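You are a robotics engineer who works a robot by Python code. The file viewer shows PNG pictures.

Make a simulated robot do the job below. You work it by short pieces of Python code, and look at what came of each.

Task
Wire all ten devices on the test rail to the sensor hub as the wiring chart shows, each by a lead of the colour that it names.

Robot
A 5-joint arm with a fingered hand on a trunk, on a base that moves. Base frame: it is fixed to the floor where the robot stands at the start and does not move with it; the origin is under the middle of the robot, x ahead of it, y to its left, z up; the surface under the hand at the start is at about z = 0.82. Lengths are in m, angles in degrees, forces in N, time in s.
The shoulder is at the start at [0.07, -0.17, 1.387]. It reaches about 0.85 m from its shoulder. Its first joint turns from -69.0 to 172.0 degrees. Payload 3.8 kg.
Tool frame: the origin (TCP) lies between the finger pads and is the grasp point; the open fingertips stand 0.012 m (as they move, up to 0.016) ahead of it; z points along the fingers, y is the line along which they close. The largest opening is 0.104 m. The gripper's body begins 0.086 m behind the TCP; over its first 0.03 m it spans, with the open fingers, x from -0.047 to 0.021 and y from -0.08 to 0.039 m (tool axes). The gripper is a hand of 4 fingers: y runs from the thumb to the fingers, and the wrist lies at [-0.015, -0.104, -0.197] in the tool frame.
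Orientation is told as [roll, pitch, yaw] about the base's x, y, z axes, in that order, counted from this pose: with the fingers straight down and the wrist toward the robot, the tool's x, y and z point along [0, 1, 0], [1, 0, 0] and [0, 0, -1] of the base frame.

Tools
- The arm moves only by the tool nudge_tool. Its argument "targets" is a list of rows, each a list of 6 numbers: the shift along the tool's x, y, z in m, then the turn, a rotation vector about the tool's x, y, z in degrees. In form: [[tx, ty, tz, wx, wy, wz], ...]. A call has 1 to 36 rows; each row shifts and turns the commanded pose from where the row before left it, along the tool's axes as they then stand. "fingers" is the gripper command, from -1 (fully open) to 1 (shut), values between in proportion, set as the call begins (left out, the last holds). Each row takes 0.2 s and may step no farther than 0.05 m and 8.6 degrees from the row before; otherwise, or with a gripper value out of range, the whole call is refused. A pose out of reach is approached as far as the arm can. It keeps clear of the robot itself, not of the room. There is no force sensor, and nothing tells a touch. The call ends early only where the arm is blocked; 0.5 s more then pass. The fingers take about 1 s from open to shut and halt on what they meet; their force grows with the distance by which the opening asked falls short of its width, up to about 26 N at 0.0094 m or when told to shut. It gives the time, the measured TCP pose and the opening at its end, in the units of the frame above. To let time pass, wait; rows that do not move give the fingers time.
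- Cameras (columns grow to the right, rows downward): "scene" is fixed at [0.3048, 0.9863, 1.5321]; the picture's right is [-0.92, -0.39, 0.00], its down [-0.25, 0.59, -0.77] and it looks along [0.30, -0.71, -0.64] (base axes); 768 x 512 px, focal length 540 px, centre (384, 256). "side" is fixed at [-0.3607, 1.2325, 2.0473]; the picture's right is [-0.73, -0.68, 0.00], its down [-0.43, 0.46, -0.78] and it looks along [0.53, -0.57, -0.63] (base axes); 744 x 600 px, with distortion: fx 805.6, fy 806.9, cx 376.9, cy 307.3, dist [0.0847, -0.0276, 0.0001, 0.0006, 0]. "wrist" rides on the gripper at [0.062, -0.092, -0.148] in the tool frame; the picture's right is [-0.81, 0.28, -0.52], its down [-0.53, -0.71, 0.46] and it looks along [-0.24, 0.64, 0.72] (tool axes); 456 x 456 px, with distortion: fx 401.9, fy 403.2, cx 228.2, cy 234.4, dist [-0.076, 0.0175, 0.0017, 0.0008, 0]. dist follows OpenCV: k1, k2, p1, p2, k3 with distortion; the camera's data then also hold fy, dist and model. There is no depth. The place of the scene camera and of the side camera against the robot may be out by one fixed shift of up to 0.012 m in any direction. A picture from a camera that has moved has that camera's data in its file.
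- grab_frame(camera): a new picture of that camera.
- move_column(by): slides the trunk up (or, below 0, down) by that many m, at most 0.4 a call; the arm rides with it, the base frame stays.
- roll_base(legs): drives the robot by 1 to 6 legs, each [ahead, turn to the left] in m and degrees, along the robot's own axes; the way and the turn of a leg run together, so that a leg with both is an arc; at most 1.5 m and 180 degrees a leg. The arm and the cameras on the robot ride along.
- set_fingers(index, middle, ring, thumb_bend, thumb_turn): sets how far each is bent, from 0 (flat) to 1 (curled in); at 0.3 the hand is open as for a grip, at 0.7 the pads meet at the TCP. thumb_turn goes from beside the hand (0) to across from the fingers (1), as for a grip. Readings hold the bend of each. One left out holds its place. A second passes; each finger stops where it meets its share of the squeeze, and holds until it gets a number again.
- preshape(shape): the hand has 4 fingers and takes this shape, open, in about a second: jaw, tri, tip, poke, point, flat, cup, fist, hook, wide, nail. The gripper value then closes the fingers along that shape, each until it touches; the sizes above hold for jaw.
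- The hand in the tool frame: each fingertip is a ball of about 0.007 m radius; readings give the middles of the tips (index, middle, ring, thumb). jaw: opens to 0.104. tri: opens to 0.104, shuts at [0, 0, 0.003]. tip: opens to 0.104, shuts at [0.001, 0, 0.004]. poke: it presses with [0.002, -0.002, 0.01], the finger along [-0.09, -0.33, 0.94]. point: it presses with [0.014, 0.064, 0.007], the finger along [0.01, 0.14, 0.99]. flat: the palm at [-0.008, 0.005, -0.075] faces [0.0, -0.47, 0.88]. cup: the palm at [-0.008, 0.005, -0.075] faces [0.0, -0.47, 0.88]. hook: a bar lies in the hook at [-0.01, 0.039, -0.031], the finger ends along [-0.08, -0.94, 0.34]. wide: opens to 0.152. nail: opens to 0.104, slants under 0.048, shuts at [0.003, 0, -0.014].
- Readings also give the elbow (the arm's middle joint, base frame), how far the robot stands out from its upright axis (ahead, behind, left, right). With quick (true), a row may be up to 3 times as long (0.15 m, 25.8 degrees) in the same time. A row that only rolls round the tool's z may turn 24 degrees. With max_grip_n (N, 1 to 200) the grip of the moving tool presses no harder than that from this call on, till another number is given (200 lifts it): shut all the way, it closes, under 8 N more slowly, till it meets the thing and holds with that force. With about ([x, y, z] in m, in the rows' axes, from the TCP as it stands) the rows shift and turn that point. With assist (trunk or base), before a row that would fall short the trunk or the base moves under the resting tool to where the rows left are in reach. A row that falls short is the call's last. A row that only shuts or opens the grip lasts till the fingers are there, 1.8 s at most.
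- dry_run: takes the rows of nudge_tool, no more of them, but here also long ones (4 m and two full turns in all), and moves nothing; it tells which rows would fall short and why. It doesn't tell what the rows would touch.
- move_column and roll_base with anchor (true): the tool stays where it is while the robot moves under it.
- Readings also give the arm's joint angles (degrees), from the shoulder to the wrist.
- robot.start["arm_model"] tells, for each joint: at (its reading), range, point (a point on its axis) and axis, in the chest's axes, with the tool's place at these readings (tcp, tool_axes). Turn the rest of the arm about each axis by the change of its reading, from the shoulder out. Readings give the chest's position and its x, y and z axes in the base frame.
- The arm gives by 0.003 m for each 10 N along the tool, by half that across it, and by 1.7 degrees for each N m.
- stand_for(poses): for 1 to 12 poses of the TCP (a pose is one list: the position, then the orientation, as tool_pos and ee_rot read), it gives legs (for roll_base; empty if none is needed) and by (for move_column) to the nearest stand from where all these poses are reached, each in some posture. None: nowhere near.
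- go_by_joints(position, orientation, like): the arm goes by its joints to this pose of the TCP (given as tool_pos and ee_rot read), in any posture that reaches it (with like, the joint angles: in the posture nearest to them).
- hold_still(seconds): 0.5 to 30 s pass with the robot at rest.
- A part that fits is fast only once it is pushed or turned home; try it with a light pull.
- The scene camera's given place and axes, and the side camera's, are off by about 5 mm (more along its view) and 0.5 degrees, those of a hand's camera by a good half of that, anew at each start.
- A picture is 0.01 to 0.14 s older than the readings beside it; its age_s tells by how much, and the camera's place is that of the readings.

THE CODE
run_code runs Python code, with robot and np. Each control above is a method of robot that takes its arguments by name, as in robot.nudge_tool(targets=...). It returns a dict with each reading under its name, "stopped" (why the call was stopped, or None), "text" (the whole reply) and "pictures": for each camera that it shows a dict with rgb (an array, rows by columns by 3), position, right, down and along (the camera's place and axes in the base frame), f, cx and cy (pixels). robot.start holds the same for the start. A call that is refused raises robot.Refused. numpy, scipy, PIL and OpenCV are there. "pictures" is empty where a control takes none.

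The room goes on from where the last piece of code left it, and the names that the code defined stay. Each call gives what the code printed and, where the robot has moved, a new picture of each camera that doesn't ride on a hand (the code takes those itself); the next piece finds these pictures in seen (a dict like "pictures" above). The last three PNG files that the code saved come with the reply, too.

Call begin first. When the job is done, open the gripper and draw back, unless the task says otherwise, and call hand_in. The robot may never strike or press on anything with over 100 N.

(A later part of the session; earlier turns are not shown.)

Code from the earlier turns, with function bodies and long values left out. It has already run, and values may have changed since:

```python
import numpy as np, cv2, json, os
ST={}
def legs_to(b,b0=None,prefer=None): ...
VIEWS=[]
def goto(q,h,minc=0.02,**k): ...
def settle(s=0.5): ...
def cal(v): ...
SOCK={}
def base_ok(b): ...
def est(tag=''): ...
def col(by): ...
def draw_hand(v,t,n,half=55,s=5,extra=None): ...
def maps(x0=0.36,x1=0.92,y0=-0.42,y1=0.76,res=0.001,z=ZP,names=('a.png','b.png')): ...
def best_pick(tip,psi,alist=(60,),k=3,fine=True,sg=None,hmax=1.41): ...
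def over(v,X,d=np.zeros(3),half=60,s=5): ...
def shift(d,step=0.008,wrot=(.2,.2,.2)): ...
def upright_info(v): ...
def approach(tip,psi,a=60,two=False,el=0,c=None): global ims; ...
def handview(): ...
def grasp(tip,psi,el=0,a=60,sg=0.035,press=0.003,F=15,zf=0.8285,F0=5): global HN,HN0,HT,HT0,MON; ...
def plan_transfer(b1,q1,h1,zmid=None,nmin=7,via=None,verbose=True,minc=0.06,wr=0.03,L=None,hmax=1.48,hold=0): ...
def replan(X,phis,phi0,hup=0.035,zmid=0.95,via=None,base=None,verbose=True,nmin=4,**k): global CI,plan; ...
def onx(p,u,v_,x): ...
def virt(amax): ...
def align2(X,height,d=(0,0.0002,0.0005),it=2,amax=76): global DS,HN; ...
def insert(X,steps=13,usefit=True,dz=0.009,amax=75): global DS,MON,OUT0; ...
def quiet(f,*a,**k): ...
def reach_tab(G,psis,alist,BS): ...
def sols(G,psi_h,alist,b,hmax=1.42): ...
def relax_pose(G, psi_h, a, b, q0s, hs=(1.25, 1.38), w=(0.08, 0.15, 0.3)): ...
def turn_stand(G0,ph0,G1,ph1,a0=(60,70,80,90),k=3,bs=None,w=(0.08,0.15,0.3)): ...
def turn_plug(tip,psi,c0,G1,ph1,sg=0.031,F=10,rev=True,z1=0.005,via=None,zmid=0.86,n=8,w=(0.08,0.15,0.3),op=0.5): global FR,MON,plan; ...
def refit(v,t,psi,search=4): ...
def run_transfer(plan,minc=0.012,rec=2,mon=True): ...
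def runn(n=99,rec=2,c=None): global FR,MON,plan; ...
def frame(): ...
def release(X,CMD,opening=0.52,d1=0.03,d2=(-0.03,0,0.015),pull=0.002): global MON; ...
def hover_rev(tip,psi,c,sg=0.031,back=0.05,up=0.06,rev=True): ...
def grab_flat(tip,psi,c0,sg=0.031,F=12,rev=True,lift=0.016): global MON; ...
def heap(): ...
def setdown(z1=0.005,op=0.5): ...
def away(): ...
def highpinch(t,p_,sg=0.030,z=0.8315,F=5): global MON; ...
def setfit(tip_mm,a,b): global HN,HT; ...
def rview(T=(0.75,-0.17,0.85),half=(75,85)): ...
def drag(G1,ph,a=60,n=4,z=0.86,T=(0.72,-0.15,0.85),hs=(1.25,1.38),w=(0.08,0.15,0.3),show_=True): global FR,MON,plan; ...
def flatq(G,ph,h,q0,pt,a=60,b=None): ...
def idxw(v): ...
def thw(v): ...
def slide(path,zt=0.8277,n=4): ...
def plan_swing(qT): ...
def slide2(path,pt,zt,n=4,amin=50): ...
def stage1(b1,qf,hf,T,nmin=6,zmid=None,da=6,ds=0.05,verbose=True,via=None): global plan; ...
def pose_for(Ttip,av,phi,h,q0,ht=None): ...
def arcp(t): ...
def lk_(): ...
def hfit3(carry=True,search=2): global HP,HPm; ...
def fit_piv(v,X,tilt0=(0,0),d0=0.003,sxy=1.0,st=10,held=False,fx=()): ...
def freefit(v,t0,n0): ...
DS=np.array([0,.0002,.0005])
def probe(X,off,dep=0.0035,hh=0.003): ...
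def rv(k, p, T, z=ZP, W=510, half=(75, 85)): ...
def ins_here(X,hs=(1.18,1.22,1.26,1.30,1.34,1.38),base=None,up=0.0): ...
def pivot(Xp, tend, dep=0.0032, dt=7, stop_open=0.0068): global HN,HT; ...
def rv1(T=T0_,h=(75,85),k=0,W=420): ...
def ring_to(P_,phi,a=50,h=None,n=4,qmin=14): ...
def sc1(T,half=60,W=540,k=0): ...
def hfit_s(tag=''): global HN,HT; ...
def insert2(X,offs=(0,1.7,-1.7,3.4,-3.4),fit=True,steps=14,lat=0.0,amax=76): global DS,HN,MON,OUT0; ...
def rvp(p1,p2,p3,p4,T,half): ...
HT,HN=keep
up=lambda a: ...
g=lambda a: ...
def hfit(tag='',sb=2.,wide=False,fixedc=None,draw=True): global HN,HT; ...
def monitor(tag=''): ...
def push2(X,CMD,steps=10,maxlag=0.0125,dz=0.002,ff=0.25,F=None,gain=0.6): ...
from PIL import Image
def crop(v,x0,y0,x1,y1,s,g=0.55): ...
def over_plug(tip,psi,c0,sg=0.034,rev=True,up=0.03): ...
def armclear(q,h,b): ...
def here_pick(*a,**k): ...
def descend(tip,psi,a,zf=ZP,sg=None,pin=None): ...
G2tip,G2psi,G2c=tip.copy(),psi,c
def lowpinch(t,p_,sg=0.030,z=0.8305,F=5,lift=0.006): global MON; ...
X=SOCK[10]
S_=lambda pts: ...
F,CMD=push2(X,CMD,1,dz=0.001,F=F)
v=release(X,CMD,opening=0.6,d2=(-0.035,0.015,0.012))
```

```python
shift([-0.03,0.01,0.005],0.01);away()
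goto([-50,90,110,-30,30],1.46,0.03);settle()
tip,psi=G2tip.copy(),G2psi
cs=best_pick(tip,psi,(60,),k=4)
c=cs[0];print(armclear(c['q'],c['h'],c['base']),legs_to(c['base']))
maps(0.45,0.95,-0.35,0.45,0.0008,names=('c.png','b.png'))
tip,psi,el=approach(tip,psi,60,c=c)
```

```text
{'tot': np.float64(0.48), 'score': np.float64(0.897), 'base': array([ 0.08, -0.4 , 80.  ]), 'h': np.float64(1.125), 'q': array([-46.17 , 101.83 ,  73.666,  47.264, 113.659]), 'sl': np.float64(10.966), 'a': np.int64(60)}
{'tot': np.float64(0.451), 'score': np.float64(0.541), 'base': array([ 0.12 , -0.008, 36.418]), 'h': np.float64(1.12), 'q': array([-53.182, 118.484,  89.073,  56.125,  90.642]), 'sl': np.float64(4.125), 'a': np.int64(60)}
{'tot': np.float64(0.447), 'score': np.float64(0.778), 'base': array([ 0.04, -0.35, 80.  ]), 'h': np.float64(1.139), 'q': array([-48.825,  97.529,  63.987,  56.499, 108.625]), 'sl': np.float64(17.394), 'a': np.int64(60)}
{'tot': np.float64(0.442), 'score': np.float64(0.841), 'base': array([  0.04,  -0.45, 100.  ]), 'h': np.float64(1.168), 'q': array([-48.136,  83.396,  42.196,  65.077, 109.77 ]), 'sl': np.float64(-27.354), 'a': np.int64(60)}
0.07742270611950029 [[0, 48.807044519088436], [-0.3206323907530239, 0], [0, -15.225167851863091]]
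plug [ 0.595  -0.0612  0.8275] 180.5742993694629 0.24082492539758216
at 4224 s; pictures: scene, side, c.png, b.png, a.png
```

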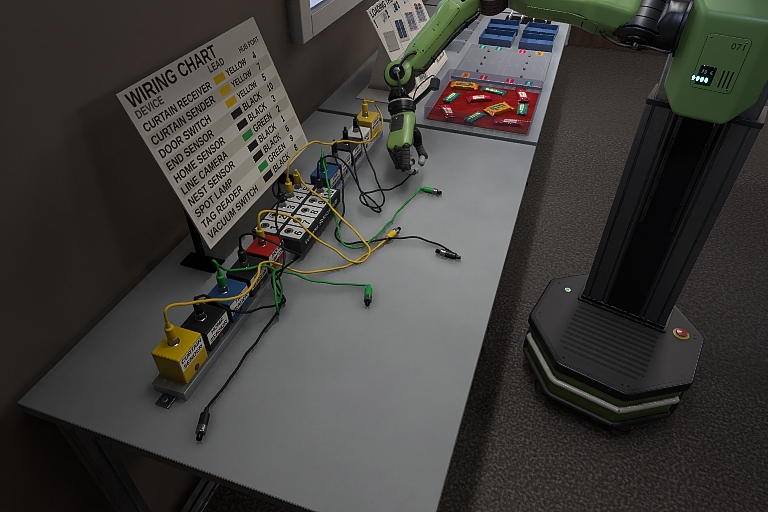

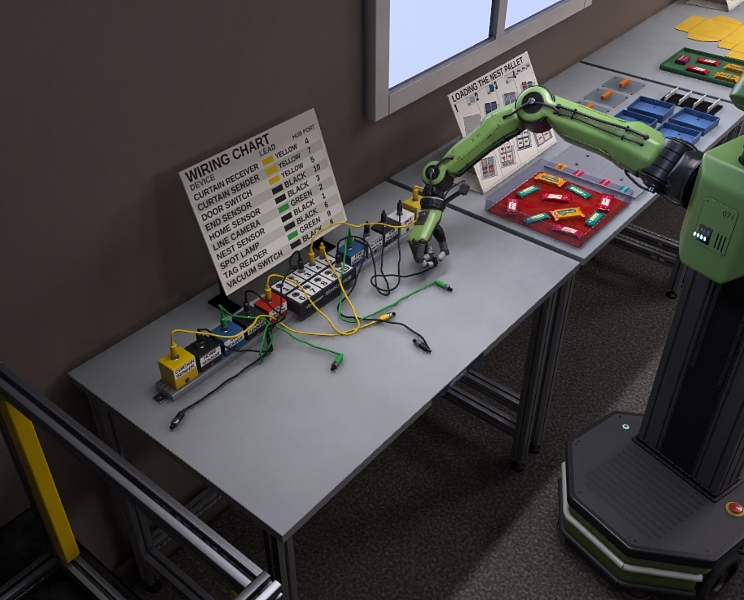

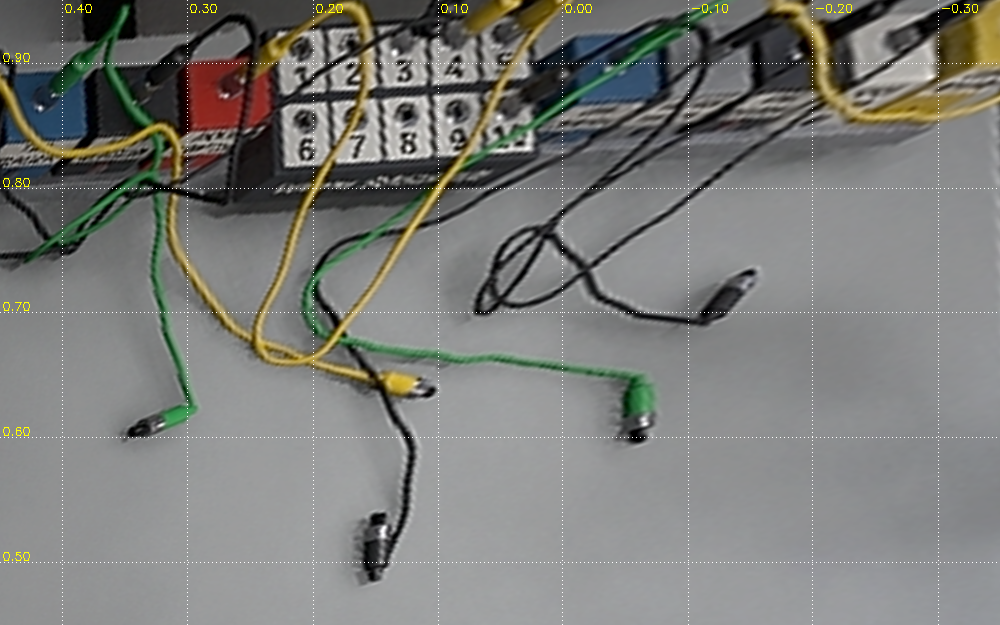

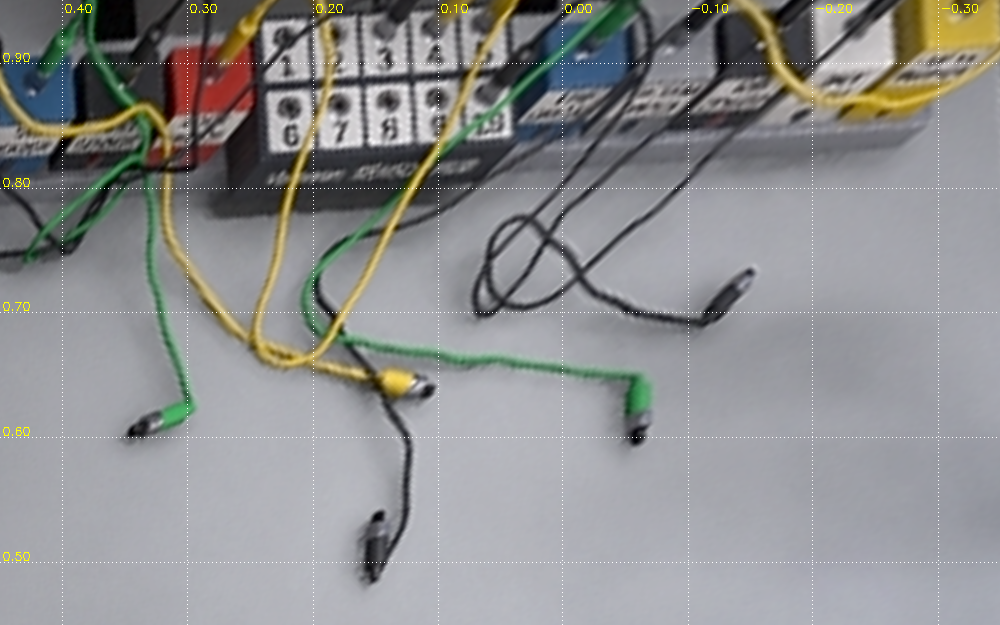

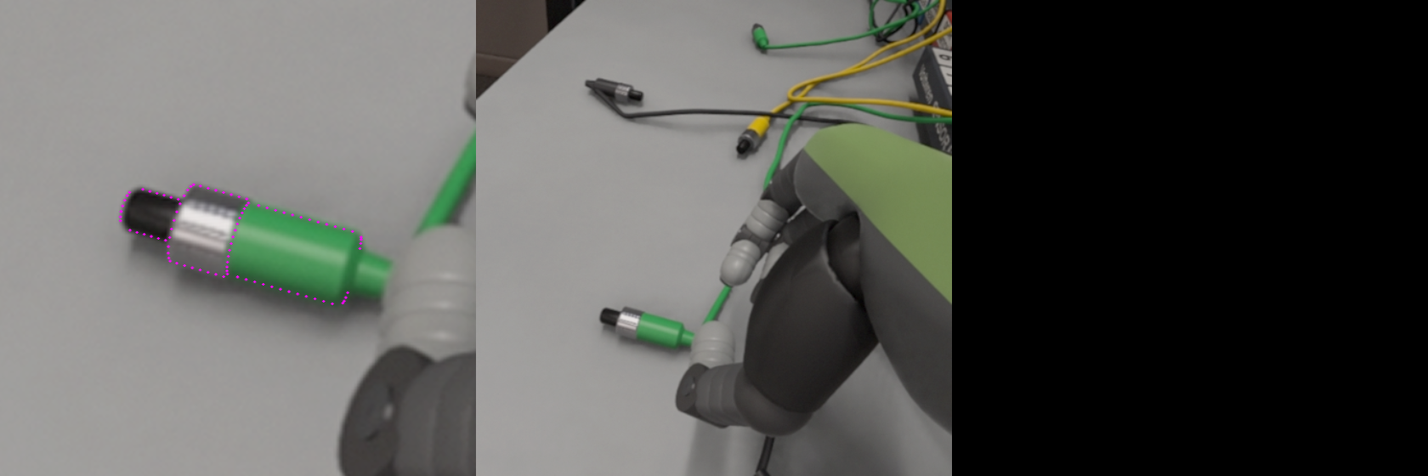

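```python
v=grasp(tip,psi,0,a=60,sg=0.034,F=20)
X=SOCK[2];col(0.04)
HN_=HN.copy();HT_=HT.copy()
for b in ((0.085,0.22,30),(0.085,0.22,22),(0.085,0.28,30),(0.085,0.28,22),(0.085,0.34,28)):
    print(b,base_ok(b),end=' ');CI=ins_here(X,(1.245,),b)[0]
```

```text
pre err [ 0.2411 -1.2331 -0.6444] [-0.1815 -0.2075  0.2953]
down [ 0.3654 -1.0742 -0.8588] [[0.003, 0.0176, -0.0133], [-0.0094, -0.0037, -0.047], [-0.0245, -0.0073, -0.0548], [0.0035, -0.0177, -0.0146]]
pressed z [np.float64(0.8274), np.float64(0.8283)]
shut open 0.0115 tip [34.6  1.9 -0.2] ab [64.3  3.3] grip s 35.2 out -0.6 side 0.9 s 0.268
lift open 0.01 tip [34.2  1.3  1.4] ab [63.4  2.7] grip s 34.5 out -0.2 side 0.7 s 0.271
firm open 0.0088 tip [33.7 -0.1  1.7] ab [62.6  0.3] grip s 35.2 out -0.3 side 0.9 s 0.269
(0.085, 0.22, 30) True h 1.25 [ 25.  20.  78. -37. -53.] phi -27 res 0.0 cond [0.42 0.09] arm clear 0.080
(0.085, 0.22, 22) True h 1.25 [ 31.  10.  71. -35. -64.] phi -27 res 0.0 cond [0.45 0.08] arm clear 0.084
(0.085, 0.28, 30) True h 1.25 [ 21.  27.  80. -38. -46.] phi -31 res 0.0 cond [0.42 0.09] arm clear 0.084
(0.085, 0.28, 22) True h 1.25 [ 28.  15.  74. -36. -58.] phi -31 res 0.0 cond [0.44 0.08] arm clear 0.081
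(0.085, 0.34, 28) True h 1.25 [ 20.  30.  80. -38. -42.] phi -36 res 0.0 cond [0.43 0.1 ] arm clear 0.090
at 4237 s; pictures: scene, side, b.png
```

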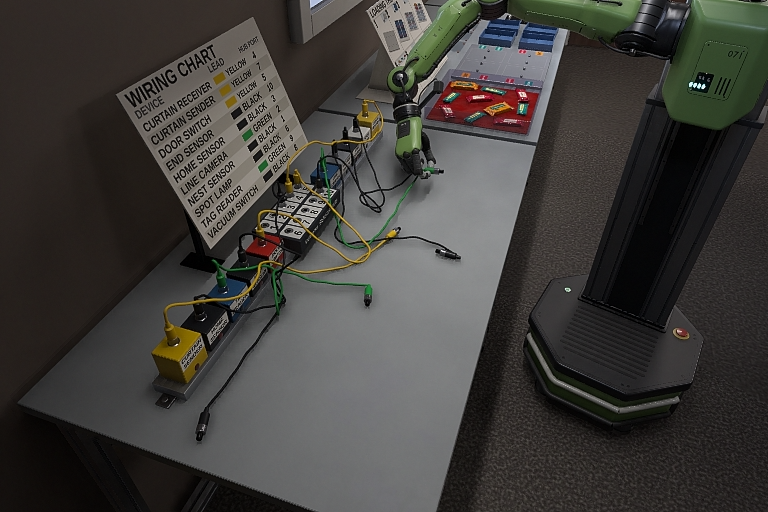

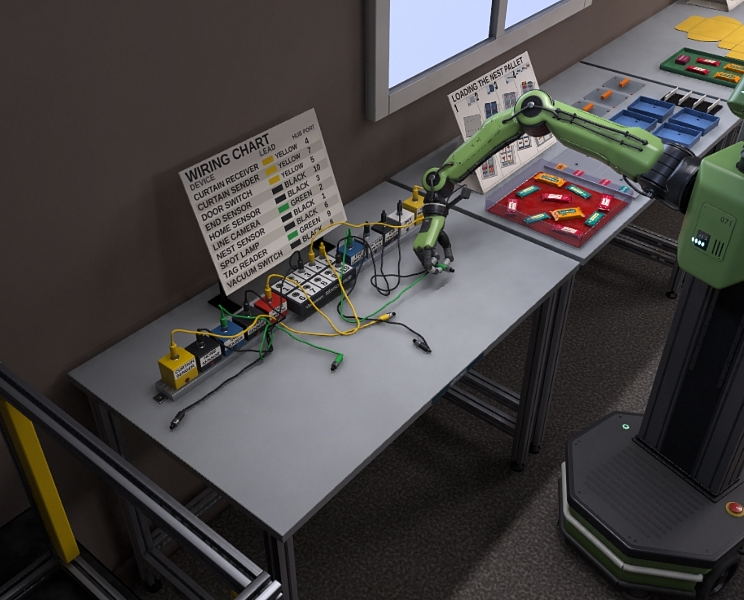

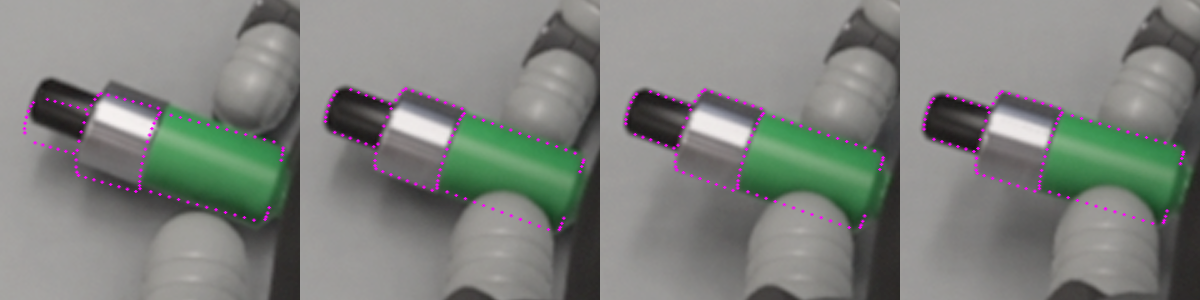

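```python
CI=ins_here(X,(1.245,),(0.085,0.35,28))[0]
stage1(CI['base'],CI['q'],CI['h'],(0.69,0.20,0.97),da=7,ds=0.06,via=(0.60,0.22,0.96),verbose=True)
```

```text
h 1.25 [ 20.  31.  80. -37. -41.] phi -37 res 0.0 cond [0.43 0.1 ] arm clear 0.092
mid [-14.  48. 124. -61. -16.] 1.3 [ 1.  6. -6.]
[0.   5.02] [-49.  99.  75.  36. 110.] h1.24 P [ 0.62 -0.04  0.88] swing [ 0.59 -0.01  0.87] n [-1.   0.  -0.1] y [ 0.  1. -0.] c 0.052 0.071
[0.   5.02] [-52.  94.  77.  23. 104.] h1.30 P [ 0.62 -0.02  0.9 ] swing [0.59 0.01 0.88] n [-1.   0.  -0.2] y [ 0.  1. -0.] c 0.071 0.088
[0.06 0.  ] [-54.  89.  83.  11.  98.] h1.36 P [0.62 0.   0.92] swing [0.62 0.04 0.9 ] n [-0.9  0.1 -0.3] y [ 0.1  1.  -0. ] c 0.088 0.102
[0.06 0.  ] [-57.  85.  88.  -1.  92.] h1.41 P [0.62 0.02 0.93] swing [0.62 0.06 0.92] n [-0.9  0.1 -0.4] y [ 0.1  1.  -0.1] c 0.102 0.114
[0.06 0.  ] [-59.  81.  94. -14.  86.] h1.44 P [0.62 0.04 0.94] swing [0.62 0.08 0.93] n [-0.8  0.1 -0.5] y [ 0.2  1.  -0.1] c 0.114 0.124
[0.06 0.  ] [-60.  77.  99. -26.  80.] h1.47 P [0.62 0.05 0.95] swing [0.62 0.09 0.94] n [-0.8  0.1 -0.7] y [ 0.2  1.  -0.2] c 0.124 0.132
[0.06 0.  ] [-61.  73. 103. -39.  74.] h1.48 P [0.62 0.07 0.96] swing [0.62 0.11 0.95] n [-0.7  0.  -0.7] y [ 0.3  0.9 -0.2] c 0.132 0.138
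[0.06 0.  ] [-62.  70. 107. -52.  68.] h1.48 P [0.62 0.09 0.96] swing [0.62 0.13 0.96] n [-0.6 -0.  -0.8] y [ 0.3  0.9 -0.3] c 0.138 0.138
[0.06 0.  ] [-62.  65. 109. -62.  62.] h1.48 P [0.62 0.1  0.97] swing [0.62 0.15 0.96] n [-0.5 -0.1 -0.9] y [ 0.4  0.8 -0.3] c 0.141 0.141
[0.06 0.  ] [-62.  60. 109. -69.  57.] h1.48 P [0.62 0.11 0.97] swing [0.62 0.16 0.97] n [-0.4 -0.2 -0.9] y [ 0.5  0.8 -0.4] c 0.142 0.140
[0.06 0.  ] [-62.  56. 107. -74.  52.] h1.48 P [0.63 0.12 0.97] swing [0.62 0.17 0.97] n [-0.4 -0.3 -0.9] y [ 0.5  0.7 -0.5] c 0.140 0.135
[0.06 0.  ] [-62.  52. 104. -77.  47.] h1.48 P [0.63 0.14 0.97] swing [0.63 0.18 0.97] n [-0.4 -0.3 -0.8] y [ 0.6  0.6 -0.5] c 0.135 0.130
[0.06 0.  ] [-62.  49. 100. -79.  43.] h1.48 P [0.63 0.15 0.97] swing [0.63 0.19 0.97] n [-0.4 -0.4 -0.8] y [ 0.6  0.5 -0.6] c 0.130 0.125
[0.06 0.  ] [-62.  45.  94. -79.  38.] h1.48 P [0.63 0.15 0.97] swing [0.63 0.2  0.97] n [-0.4 -0.5 -0.8] y [ 0.6  0.4 -0.6] c 0.125 0.121
[0.06 0.  ] [-62.  43.  89. -79.  34.] h1.48 P [0.63 0.17 0.97] swing [0.63 0.21 0.97] n [-0.4 -0.6 -0.7] y [ 0.7  0.3 -0.7] c 0.121 0.120
[ 0.   -6.86] [-59.  47.  92. -78.  29.] h1.48 P [0.64 0.17 0.97] swing [0.61 0.1  0.97] n [-0.5 -0.5 -0.7] y [ 0.6  0.4 -0.7] c 0.116 0.118
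[ 0.   -6.86] [-55.  51.  96. -77.  25.] h1.48 P [0.64 0.18 0.97] swing [0.61 0.11 0.97] n [-0.5 -0.5 -0.7] y [ 0.6  0.4 -0.7] c 0.118 0.117
[ 0.   -6.86] [-50.  53.  99. -75.  20.] h1.48 P [0.65 0.18 0.97] swing [0.62 0.11 0.97] n [-0.5 -0.4 -0.7] y [ 0.6  0.5 -0.7] c 0.120 0.119
[ 0.   -6.86] [-45.  54. 102. -73.  16.] h1.47 P [0.65 0.19 0.97] swing [0.62 0.12 0.97] n [-0.5 -0.4 -0.8] y [ 0.6  0.5 -0.6] c 0.122 0.122
[ 0.   -6.86] [-39.  54. 105. -71.  11.] h1.46 P [0.65 0.19 0.97] swing [0.63 0.12 0.97] n [-0.5 -0.3 -0.8] y [ 0.6  0.6 -0.5] c 0.126 0.126
[ 0.   -6.86] [-33.  54. 109. -69.   7.] h1.44 P [0.66 0.2  0.97] swing [0.63 0.13 0.97] n [-0.5 -0.2 -0.9] y [ 0.6  0.7 -0.5] c 0.130 0.130
[ 0.   -6.86] [-27.  52. 114. -66.   2.] h1.41 P [0.67 0.2  0.97] swing [0.64 0.13 0.97] n [-0.4 -0.1 -0.9] y [ 0.6  0.7 -0.3] c 0.135 0.135
[ 0.   -6.86] [-21.  50. 118. -64.  -2.] h1.38 P [0.67 0.2  0.97] swing [0.64 0.13 0.97] n [-0.3  0.  -0.9] y [ 0.6  0.7 -0.2] c 0.139 0.140
[ 0.   -6.86] [-15.  46. 123. -61.  -7.] h1.33 P [0.67 0.2  0.97] swing [0.65 0.13 0.97] n [-0.2  0.1 -1. ] y [ 0.6  0.8 -0. ] c 0.140 0.144
[0 0] [-14.  47. 124. -61. -11.] h1.31 P [0.68 0.2  0.97] swing [0.67 0.2  0.97] n [-0.2  0.1 -1. ] y [ 0.6  0.8 -0.1] c 0.143 0.143
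[0 0] [-14.  48. 124. -61. -16.] h1.30 P [0.69 0.2  0.97] swing [0.68 0.2  0.97] n [-0.1 -0.  -1. ] y [ 0.6  0.8 -0.1] c 0.137 0.137
min clear 0.052
at 4237 s; pictures: none, as the robot has not moved
```

```python
runn(rec=0)
```

```text
[25 a64 b2 o-0.3 w8.5] [24 a64 b-1 o-0.6 w8.5] [23 a65 b2 o-0.7 w8.5] [22 a64 b0 o-0.4 w8.5] [21 a65 b1 o-0.7 w8.5] [20 a64 b-0 o-0.6 w8.5] [19 a64 b-0 o-0.7 w8.5] [18 a65 b-1 o-0.8 w8.5] [17 a65 b-1 o-0.6 w8.5] [16 a65 b-1 o-0.8 w8.5] [15 a65 b-1 o-0.7 w8.5] [14 a66 b-1 o-0.8 w8.5] [13 a64 b-1 o-0.9 w8.5] [12 a66 b-1 o-0.6 w8.5] [11 a66 b-0 o-0.4 w8.5] [10 a66 b-0 o-0.5 w8.5] [9 a65 b-1 o-1.1 w8.5] [8 a65 b-1 o-0.7 w8.5] [7 a65 b-1 o-0.9 w8.5] [6 a66 b-1 o-0.2 w8.5] [5 a67 b-1 o-0.6 w8.5] [4 a65 b-0 o-0.7 w8.5] [3 a64 b-0 o-0.7 w8.5] [2 a64 b-0 o-0.6 w8.5] [1 a65 b-0 o-0.4 w8.5] [0 a64 b-1 o-1.3 w8.5] 
there open 0.0085 tip [34.2 -1.1 -0. ] ab [65.  -0.4] grip s 34.1 out -0.9 side 0.4 s 0.249
   tip-X [-200.4  -12.6   67.6] n [-0.18  0.   -0.98] tilt 10.5 phi -38
at 4333 s; pictures: scene, side, b.png
```

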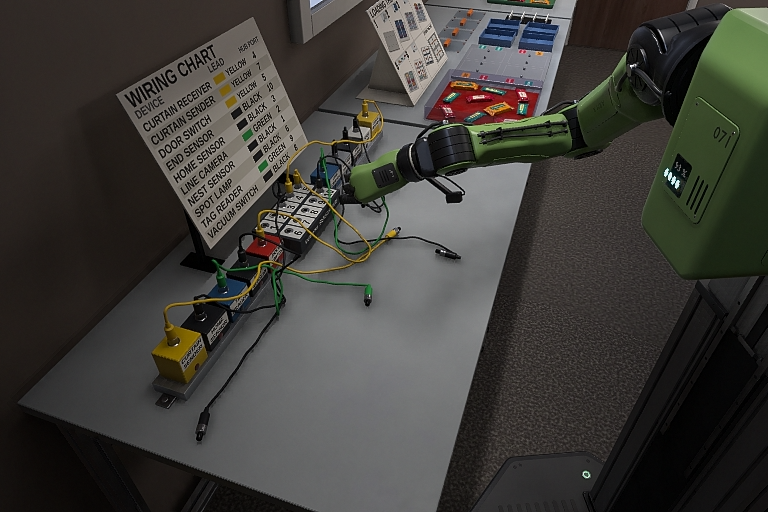

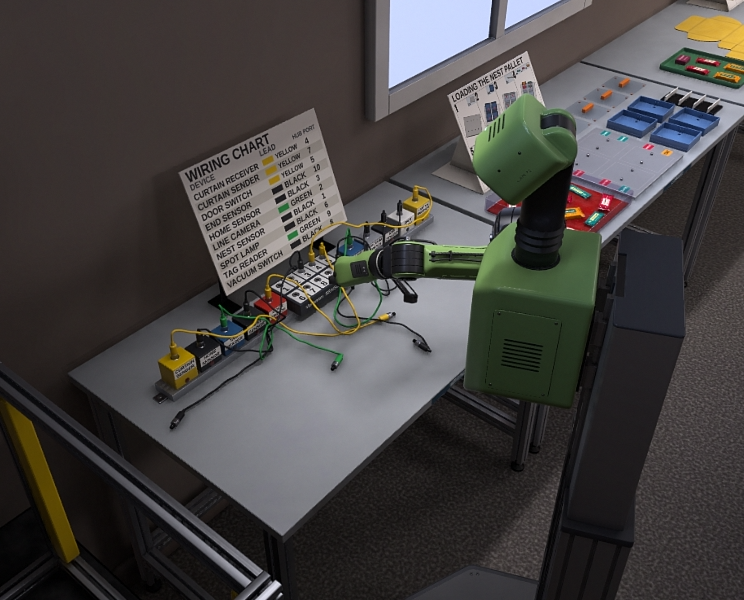

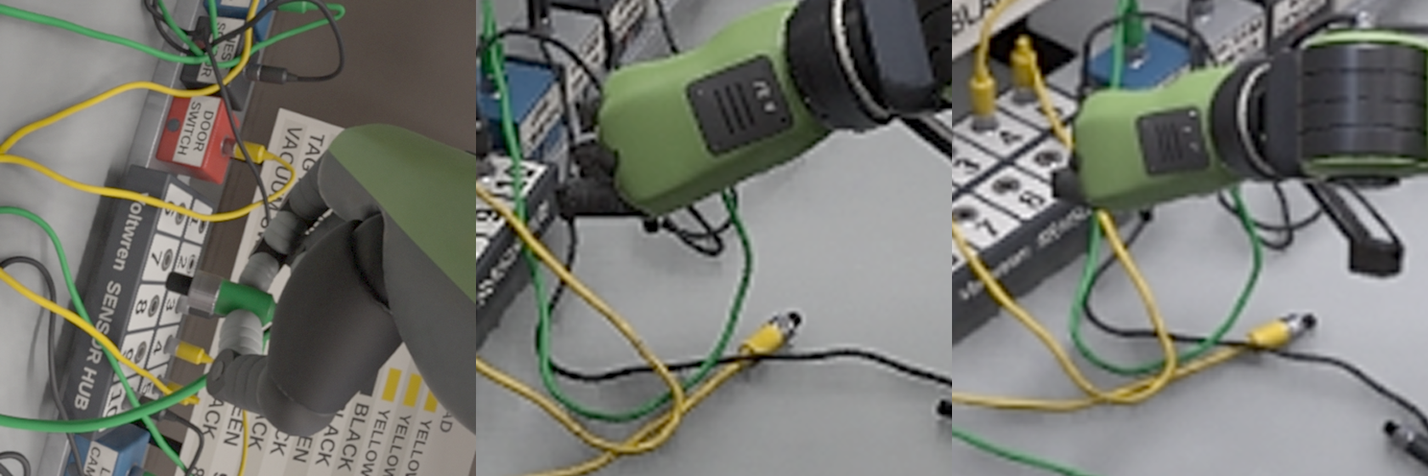

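```python
CI=ins_here(X,(1.245,))[0]
plan=plan_transfer(ST['base'],CI['q'],CI['h']+0.048,zmid=0.955,nmin=8,via=(0.78,0.21,0.95),L=[],verbose=False)
runn(rec=0)
```

```text
h 1.25 [ 18.  32.  80. -33. -42.] phi -35 res 0.0 cond [0.44 0.09] arm clear 0.090
[7 a65 b-1 o-0.9 w8.5] [6 a65 b-1 o-1.1 w8.5] [5 a66 b-1 o-0.8 w8.5] [4 a65 b-0 o-0.5 w8.5] [3 a65 b0 o-0.5 w8.5] [2 a65 b-0 o-0.6 w8.5] [1 a65 b-0 o-0.5 w8.5] [0 a66 b-1 o-0.7 w8.5] 
there open 0.0085 tip [34.3 -1.2 -0.2] ab [65.6 -0.8] grip s 34.1 out -0.7 side 0.5 s 0.270
   tip-X [-0.7 -0.2 47.5] n [-0.01 -0.   -1.  ] tilt 0.5 phi -34
at 4342 s; pictures: scene, side, b.png
```

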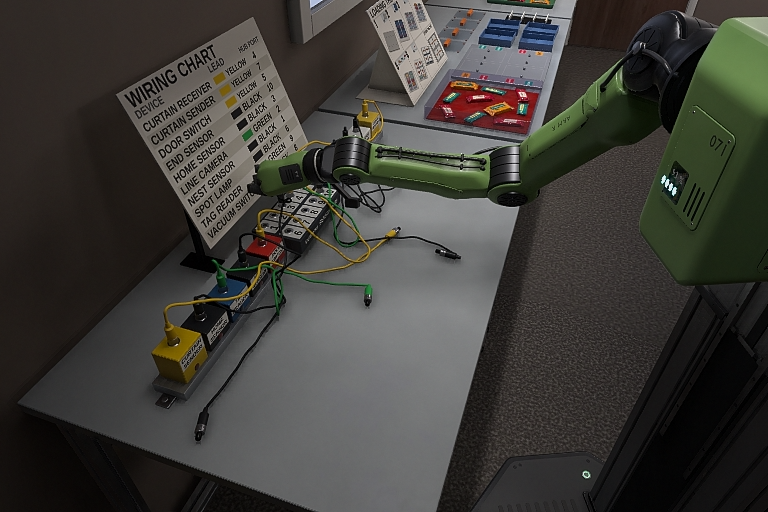

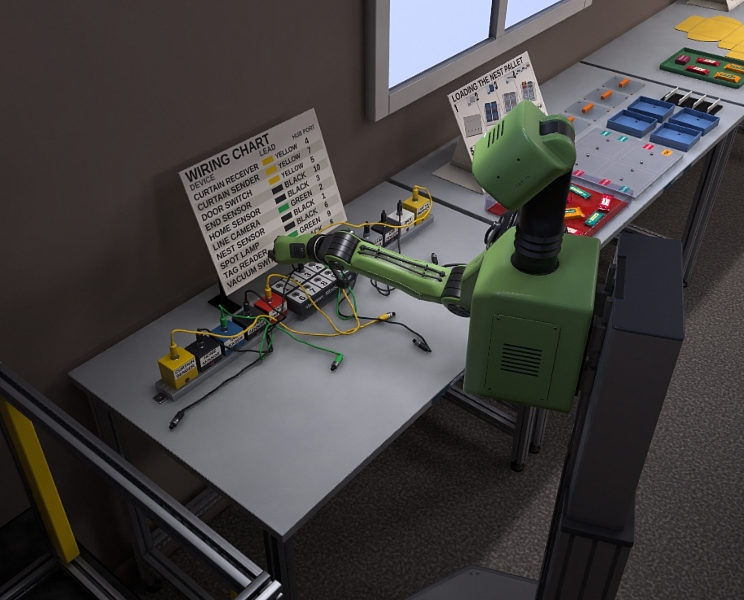

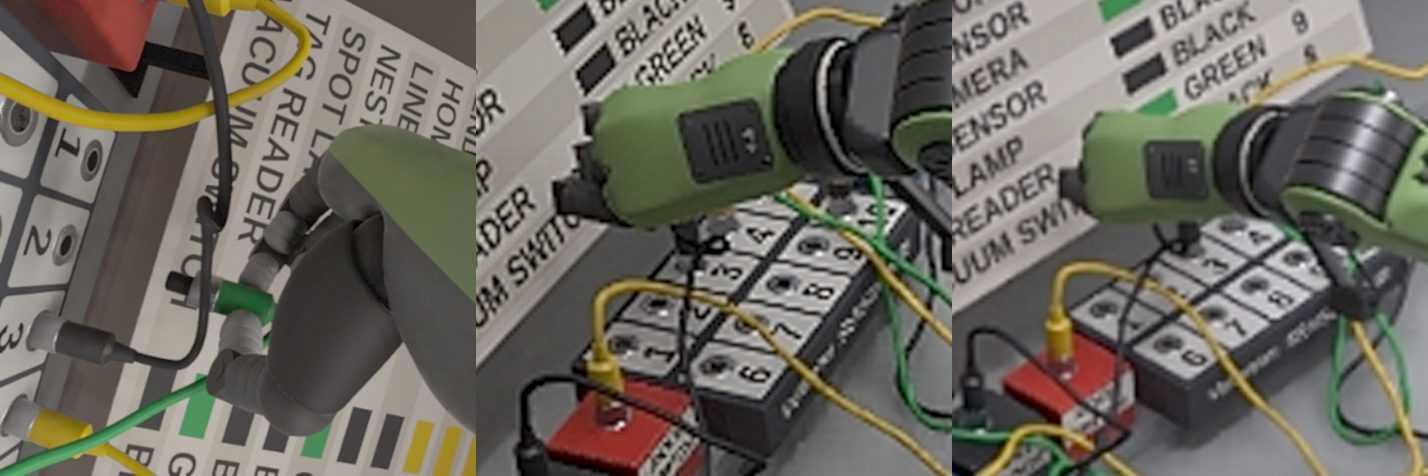

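```python
ims=[]
for d in (-0.015,-0.012,-0.01):
    col(d);settle();v=est();ims.append(crop(v,90,150,330,400,2.2,0.5))
MON=[];v=hfit('low');upright_info(v);ims.append(cv2.resize(rview(tuple(X+[0,0,0.02]),(30,35))[0],(528,550)))
Image.fromarray(np.vstack([np.hstack(ims[:2]),np.hstack(ims[2:])])).save('b.png')
```

```text
low open 0.0085 tip [33.8 -1.9  0.1] ab [66.1 -2.5] grip s 34.8 out 0.1 side 0.5 s 0.183
   tip-X [-0.7 -0.6 11.4] n [-0.03 -0.02 -1.  ] tilt 2.3 phi -34
at 4346 s; pictures: scene, side, b.png
```

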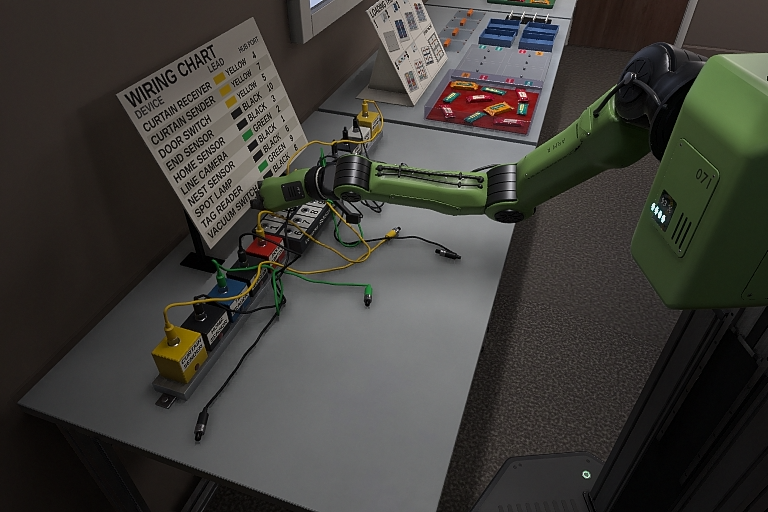

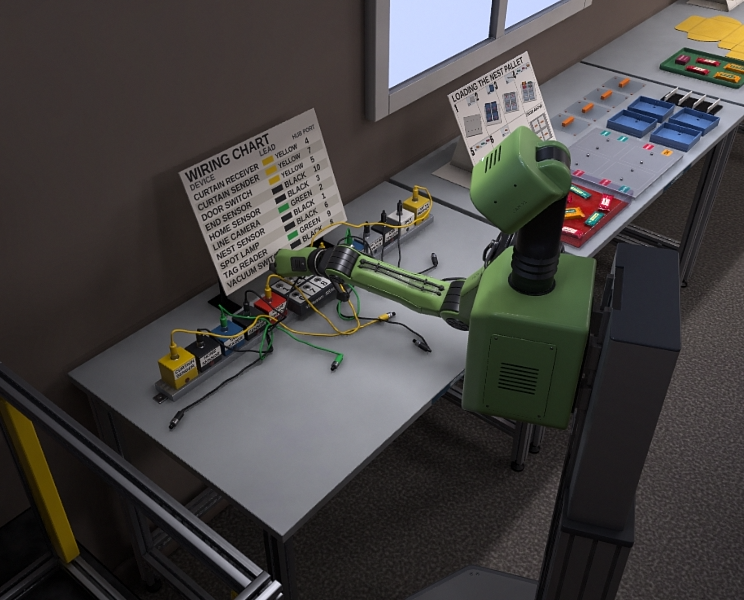

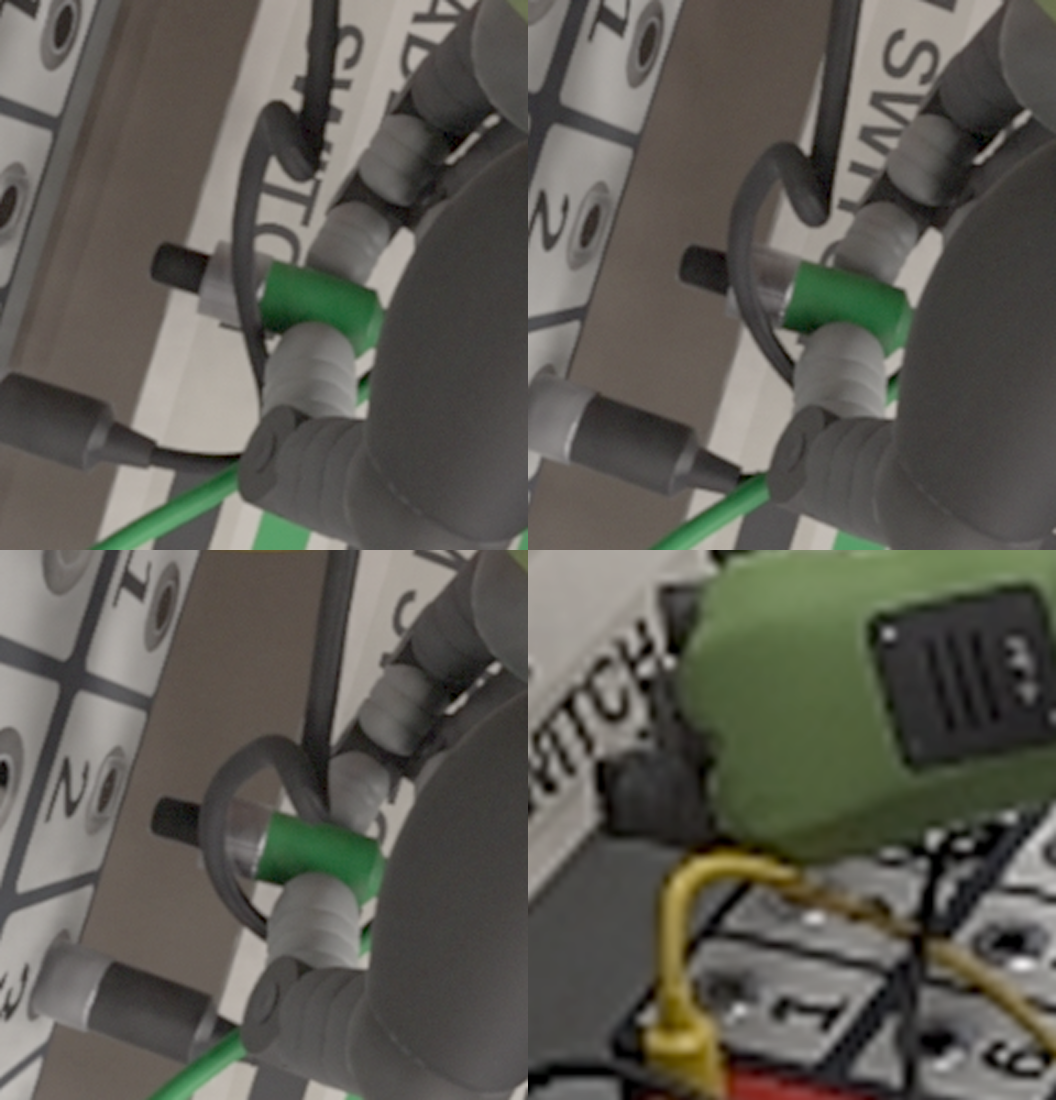

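```python
setfit([34.3,-1.2,-0.2],65.6,-0.8)
F,CMD=insert2(X,offs=(1.5,),fit=False,steps=0)
v=cal(VIEWS[-1]);Image.fromarray(crop(v,100,200,290,380,5,0.5)).save('b.png')
```

```text
elev 14 phi -34
in depth -0.1 [ 3.6 -0.3] s 33.2 sc 0.16 lag 2.5
   off 1.5 tip [ 2.2  1.2 -1.5] 0.0075
at 4353 s; pictures: scene, side, a.png, b.png
```

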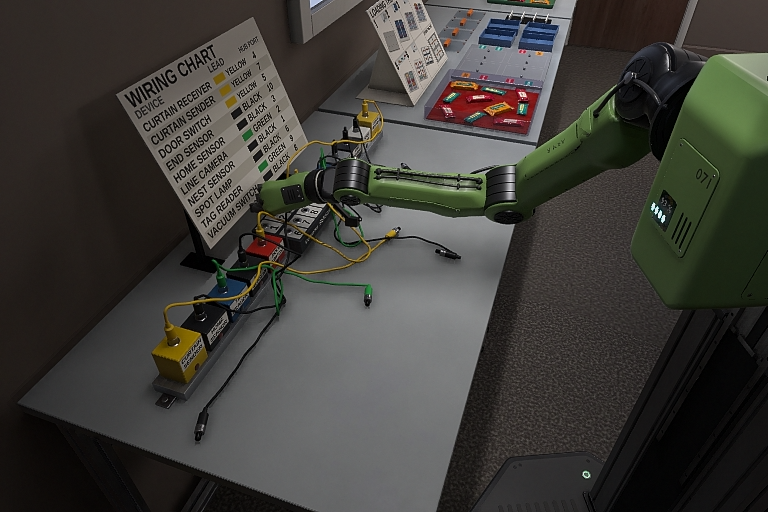

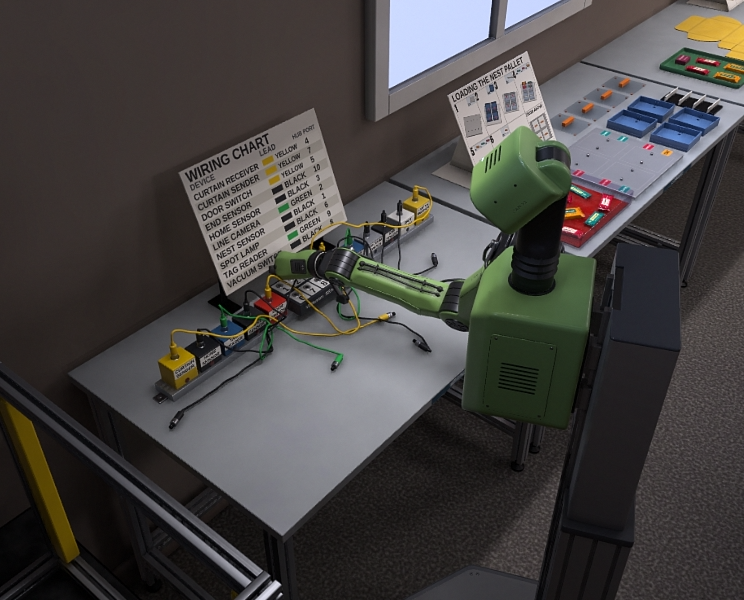

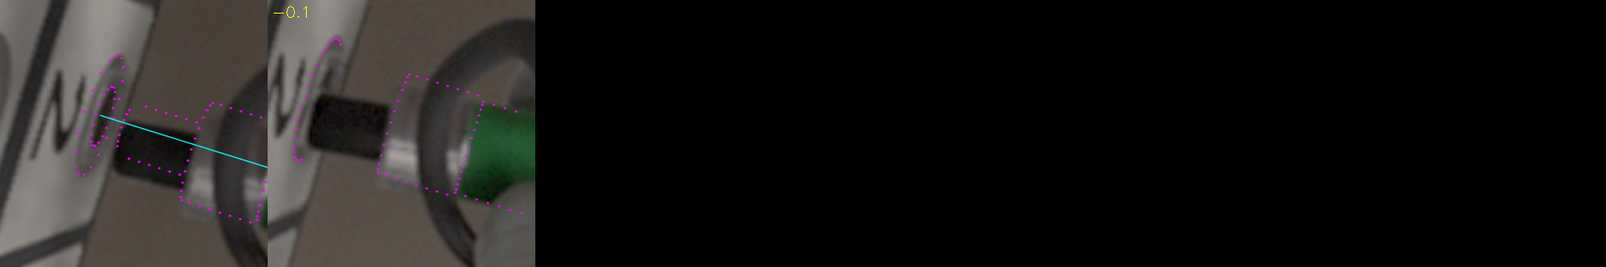

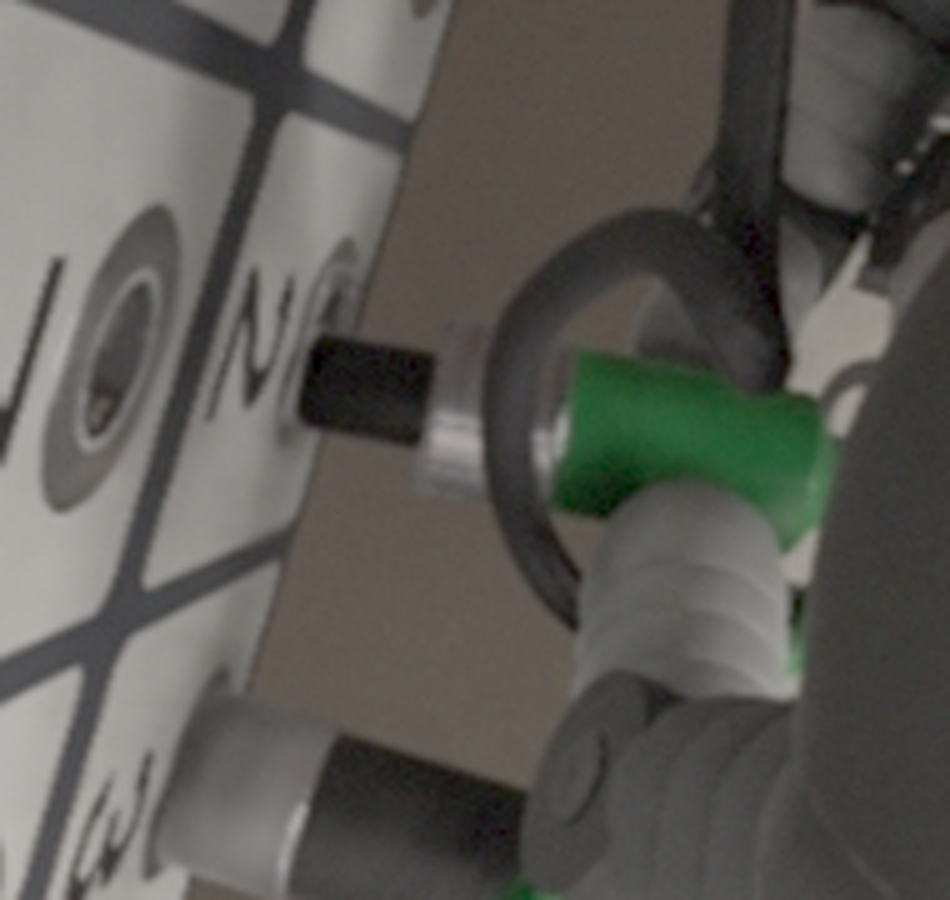

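```python
MON=[];setfit([33.8,-3.5,-0.2],66,-6);HN0=HN.copy()
v=hfit('re',sb=5,wide=True);v=hfit('re',sb=5);upright_info(v)
Image.fromarray(np.hstack([draw_hand(v,HT,HN,60,5),cv2.resize(over(v,X,DS,45,3.5),(600,600))])).save('a.png')
```

```text
re open 0.0075 tip [33.9 -5.3 -1.5] ab [67.3 -7.5] grip s 34.1 out -0.2 side 0.7 s 0.187
re open 0.0075 tip [33.9 -5.3 -1.5] ab [67.4 -7.5] grip s 34.1 out -0.2 side 0.7 s 0.184
   tip-X [-0.8 -2.7  3.2] n [-0.09 -0.08 -0.99] tilt 7.0 phi -34
at 4353 s; pictures: a.png
```

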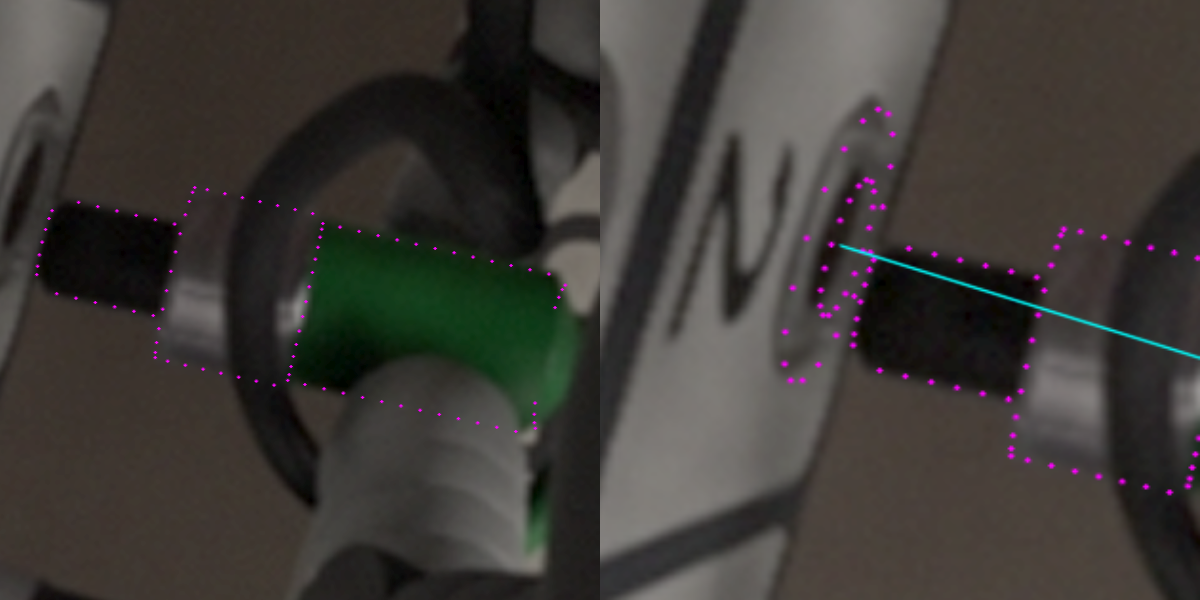

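```python
setfit([33.9,-5.2,-1.3],67,-5.5)
F,CMD=insert2(X,offs=(1.5,),fit=False,steps=0)
v=cal(VIEWS[-1]);Image.fromarray(crop(v,100,200,290,380,5,0.5)).save('b.png')
```

```text
elev 10 phi -30
in depth 2.5 [4.  1.8] s 34.1 sc 0.15 lag 1.2
   off 1.5 tip [ 0.9  0.2 -2.8] 0.0073
at 4359 s; pictures: scene, side, a.png, b.png
```

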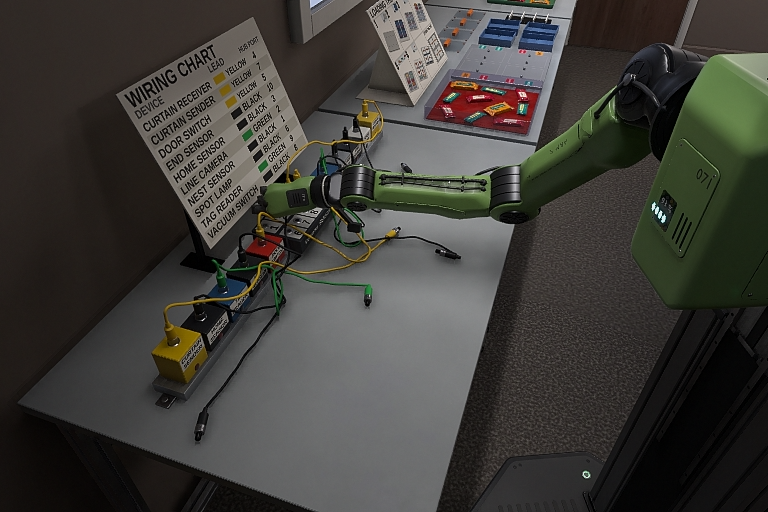

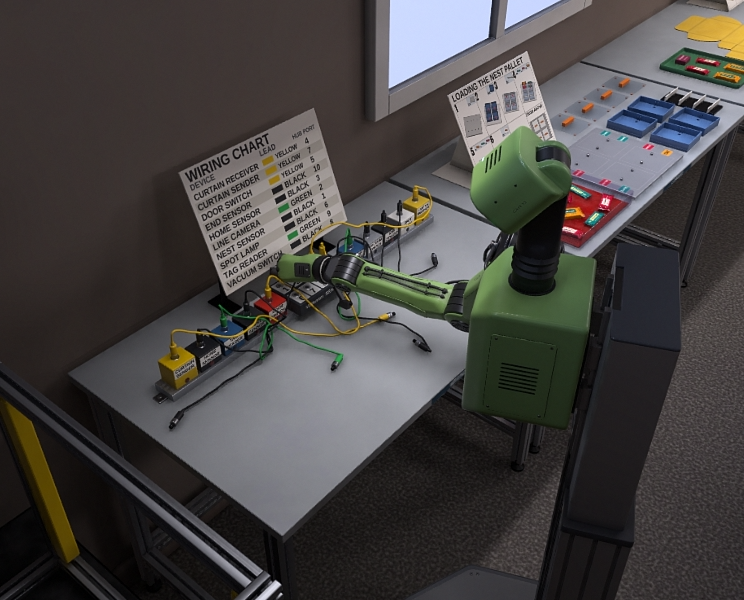

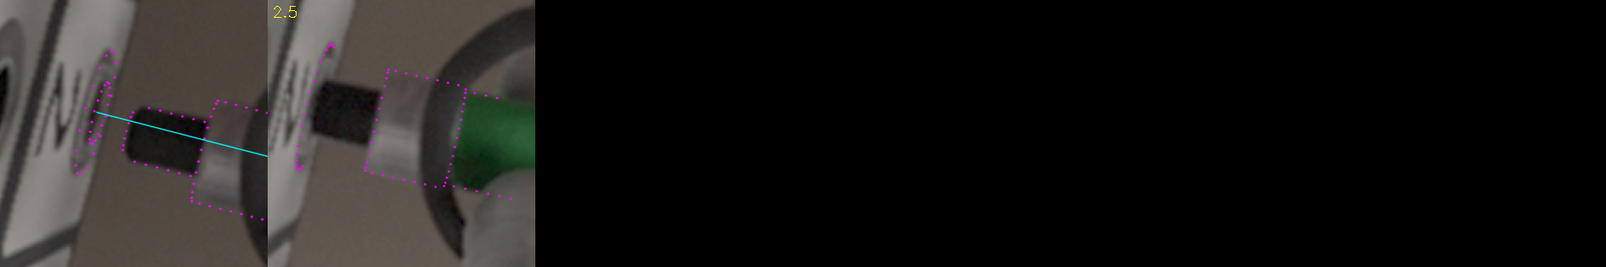

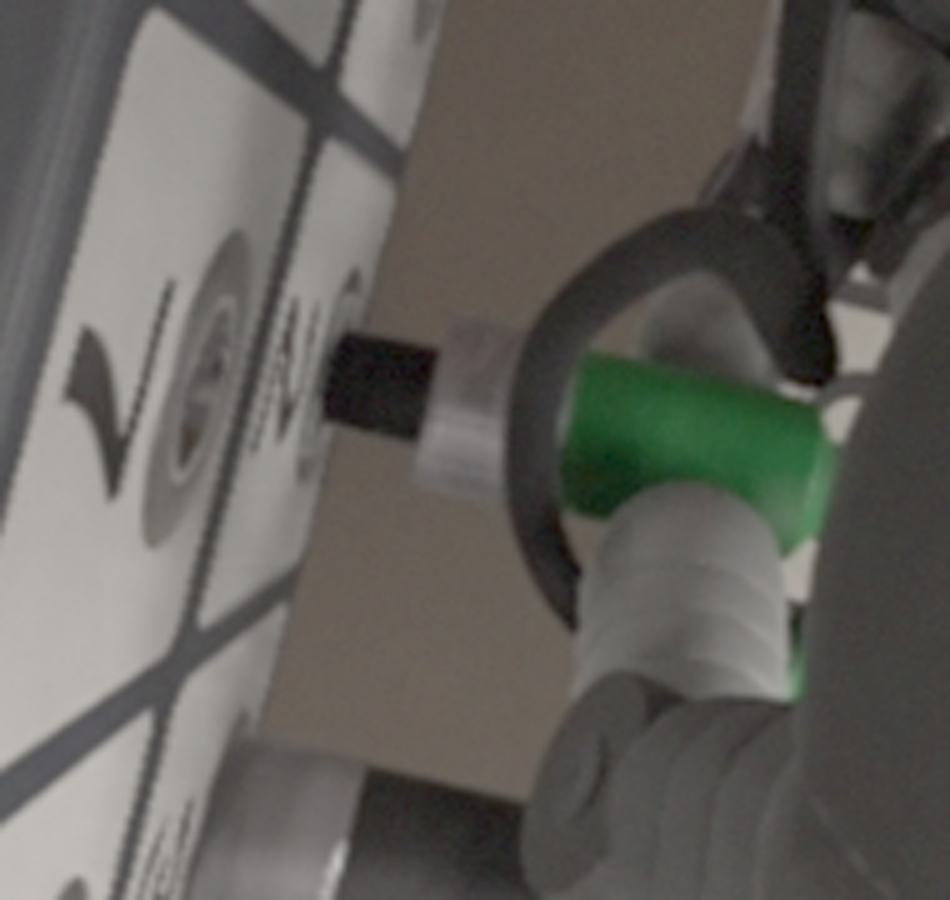

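```python
F,CMD=push2(X,CMD,4,F=F)
```

```text
push 0 model tip [-0.9  0.1 -3.6] | depth 3.5 tilt [1.7 1.8] s 35.2 lag [-0.4  0.7  2.4] open 0.0073 sc 0.14 
push 1 model tip [-1.5 -0.9 -5.2] | depth 4.6 tilt [-0.7  0.2] s 34.5 lag [-0.4  0.6  2.7] open 0.0074 sc 0.13 
push 2 model tip [-1.8 -0.3 -6.3] | depth 9.1 tilt [-0.6  1.6] s 38.3 lag [-0.7  1.7  3.7] open 0.0074 sc 0.13 
push 3 model tip [-2.  -0.5 -6.4] | depth 9.5 tilt [0.9 0.9] s 38.6 lag [-0.8  2.4  5.6] open 0.0074 sc 0.15
at 4365 s; pictures: scene, side, a.png
```

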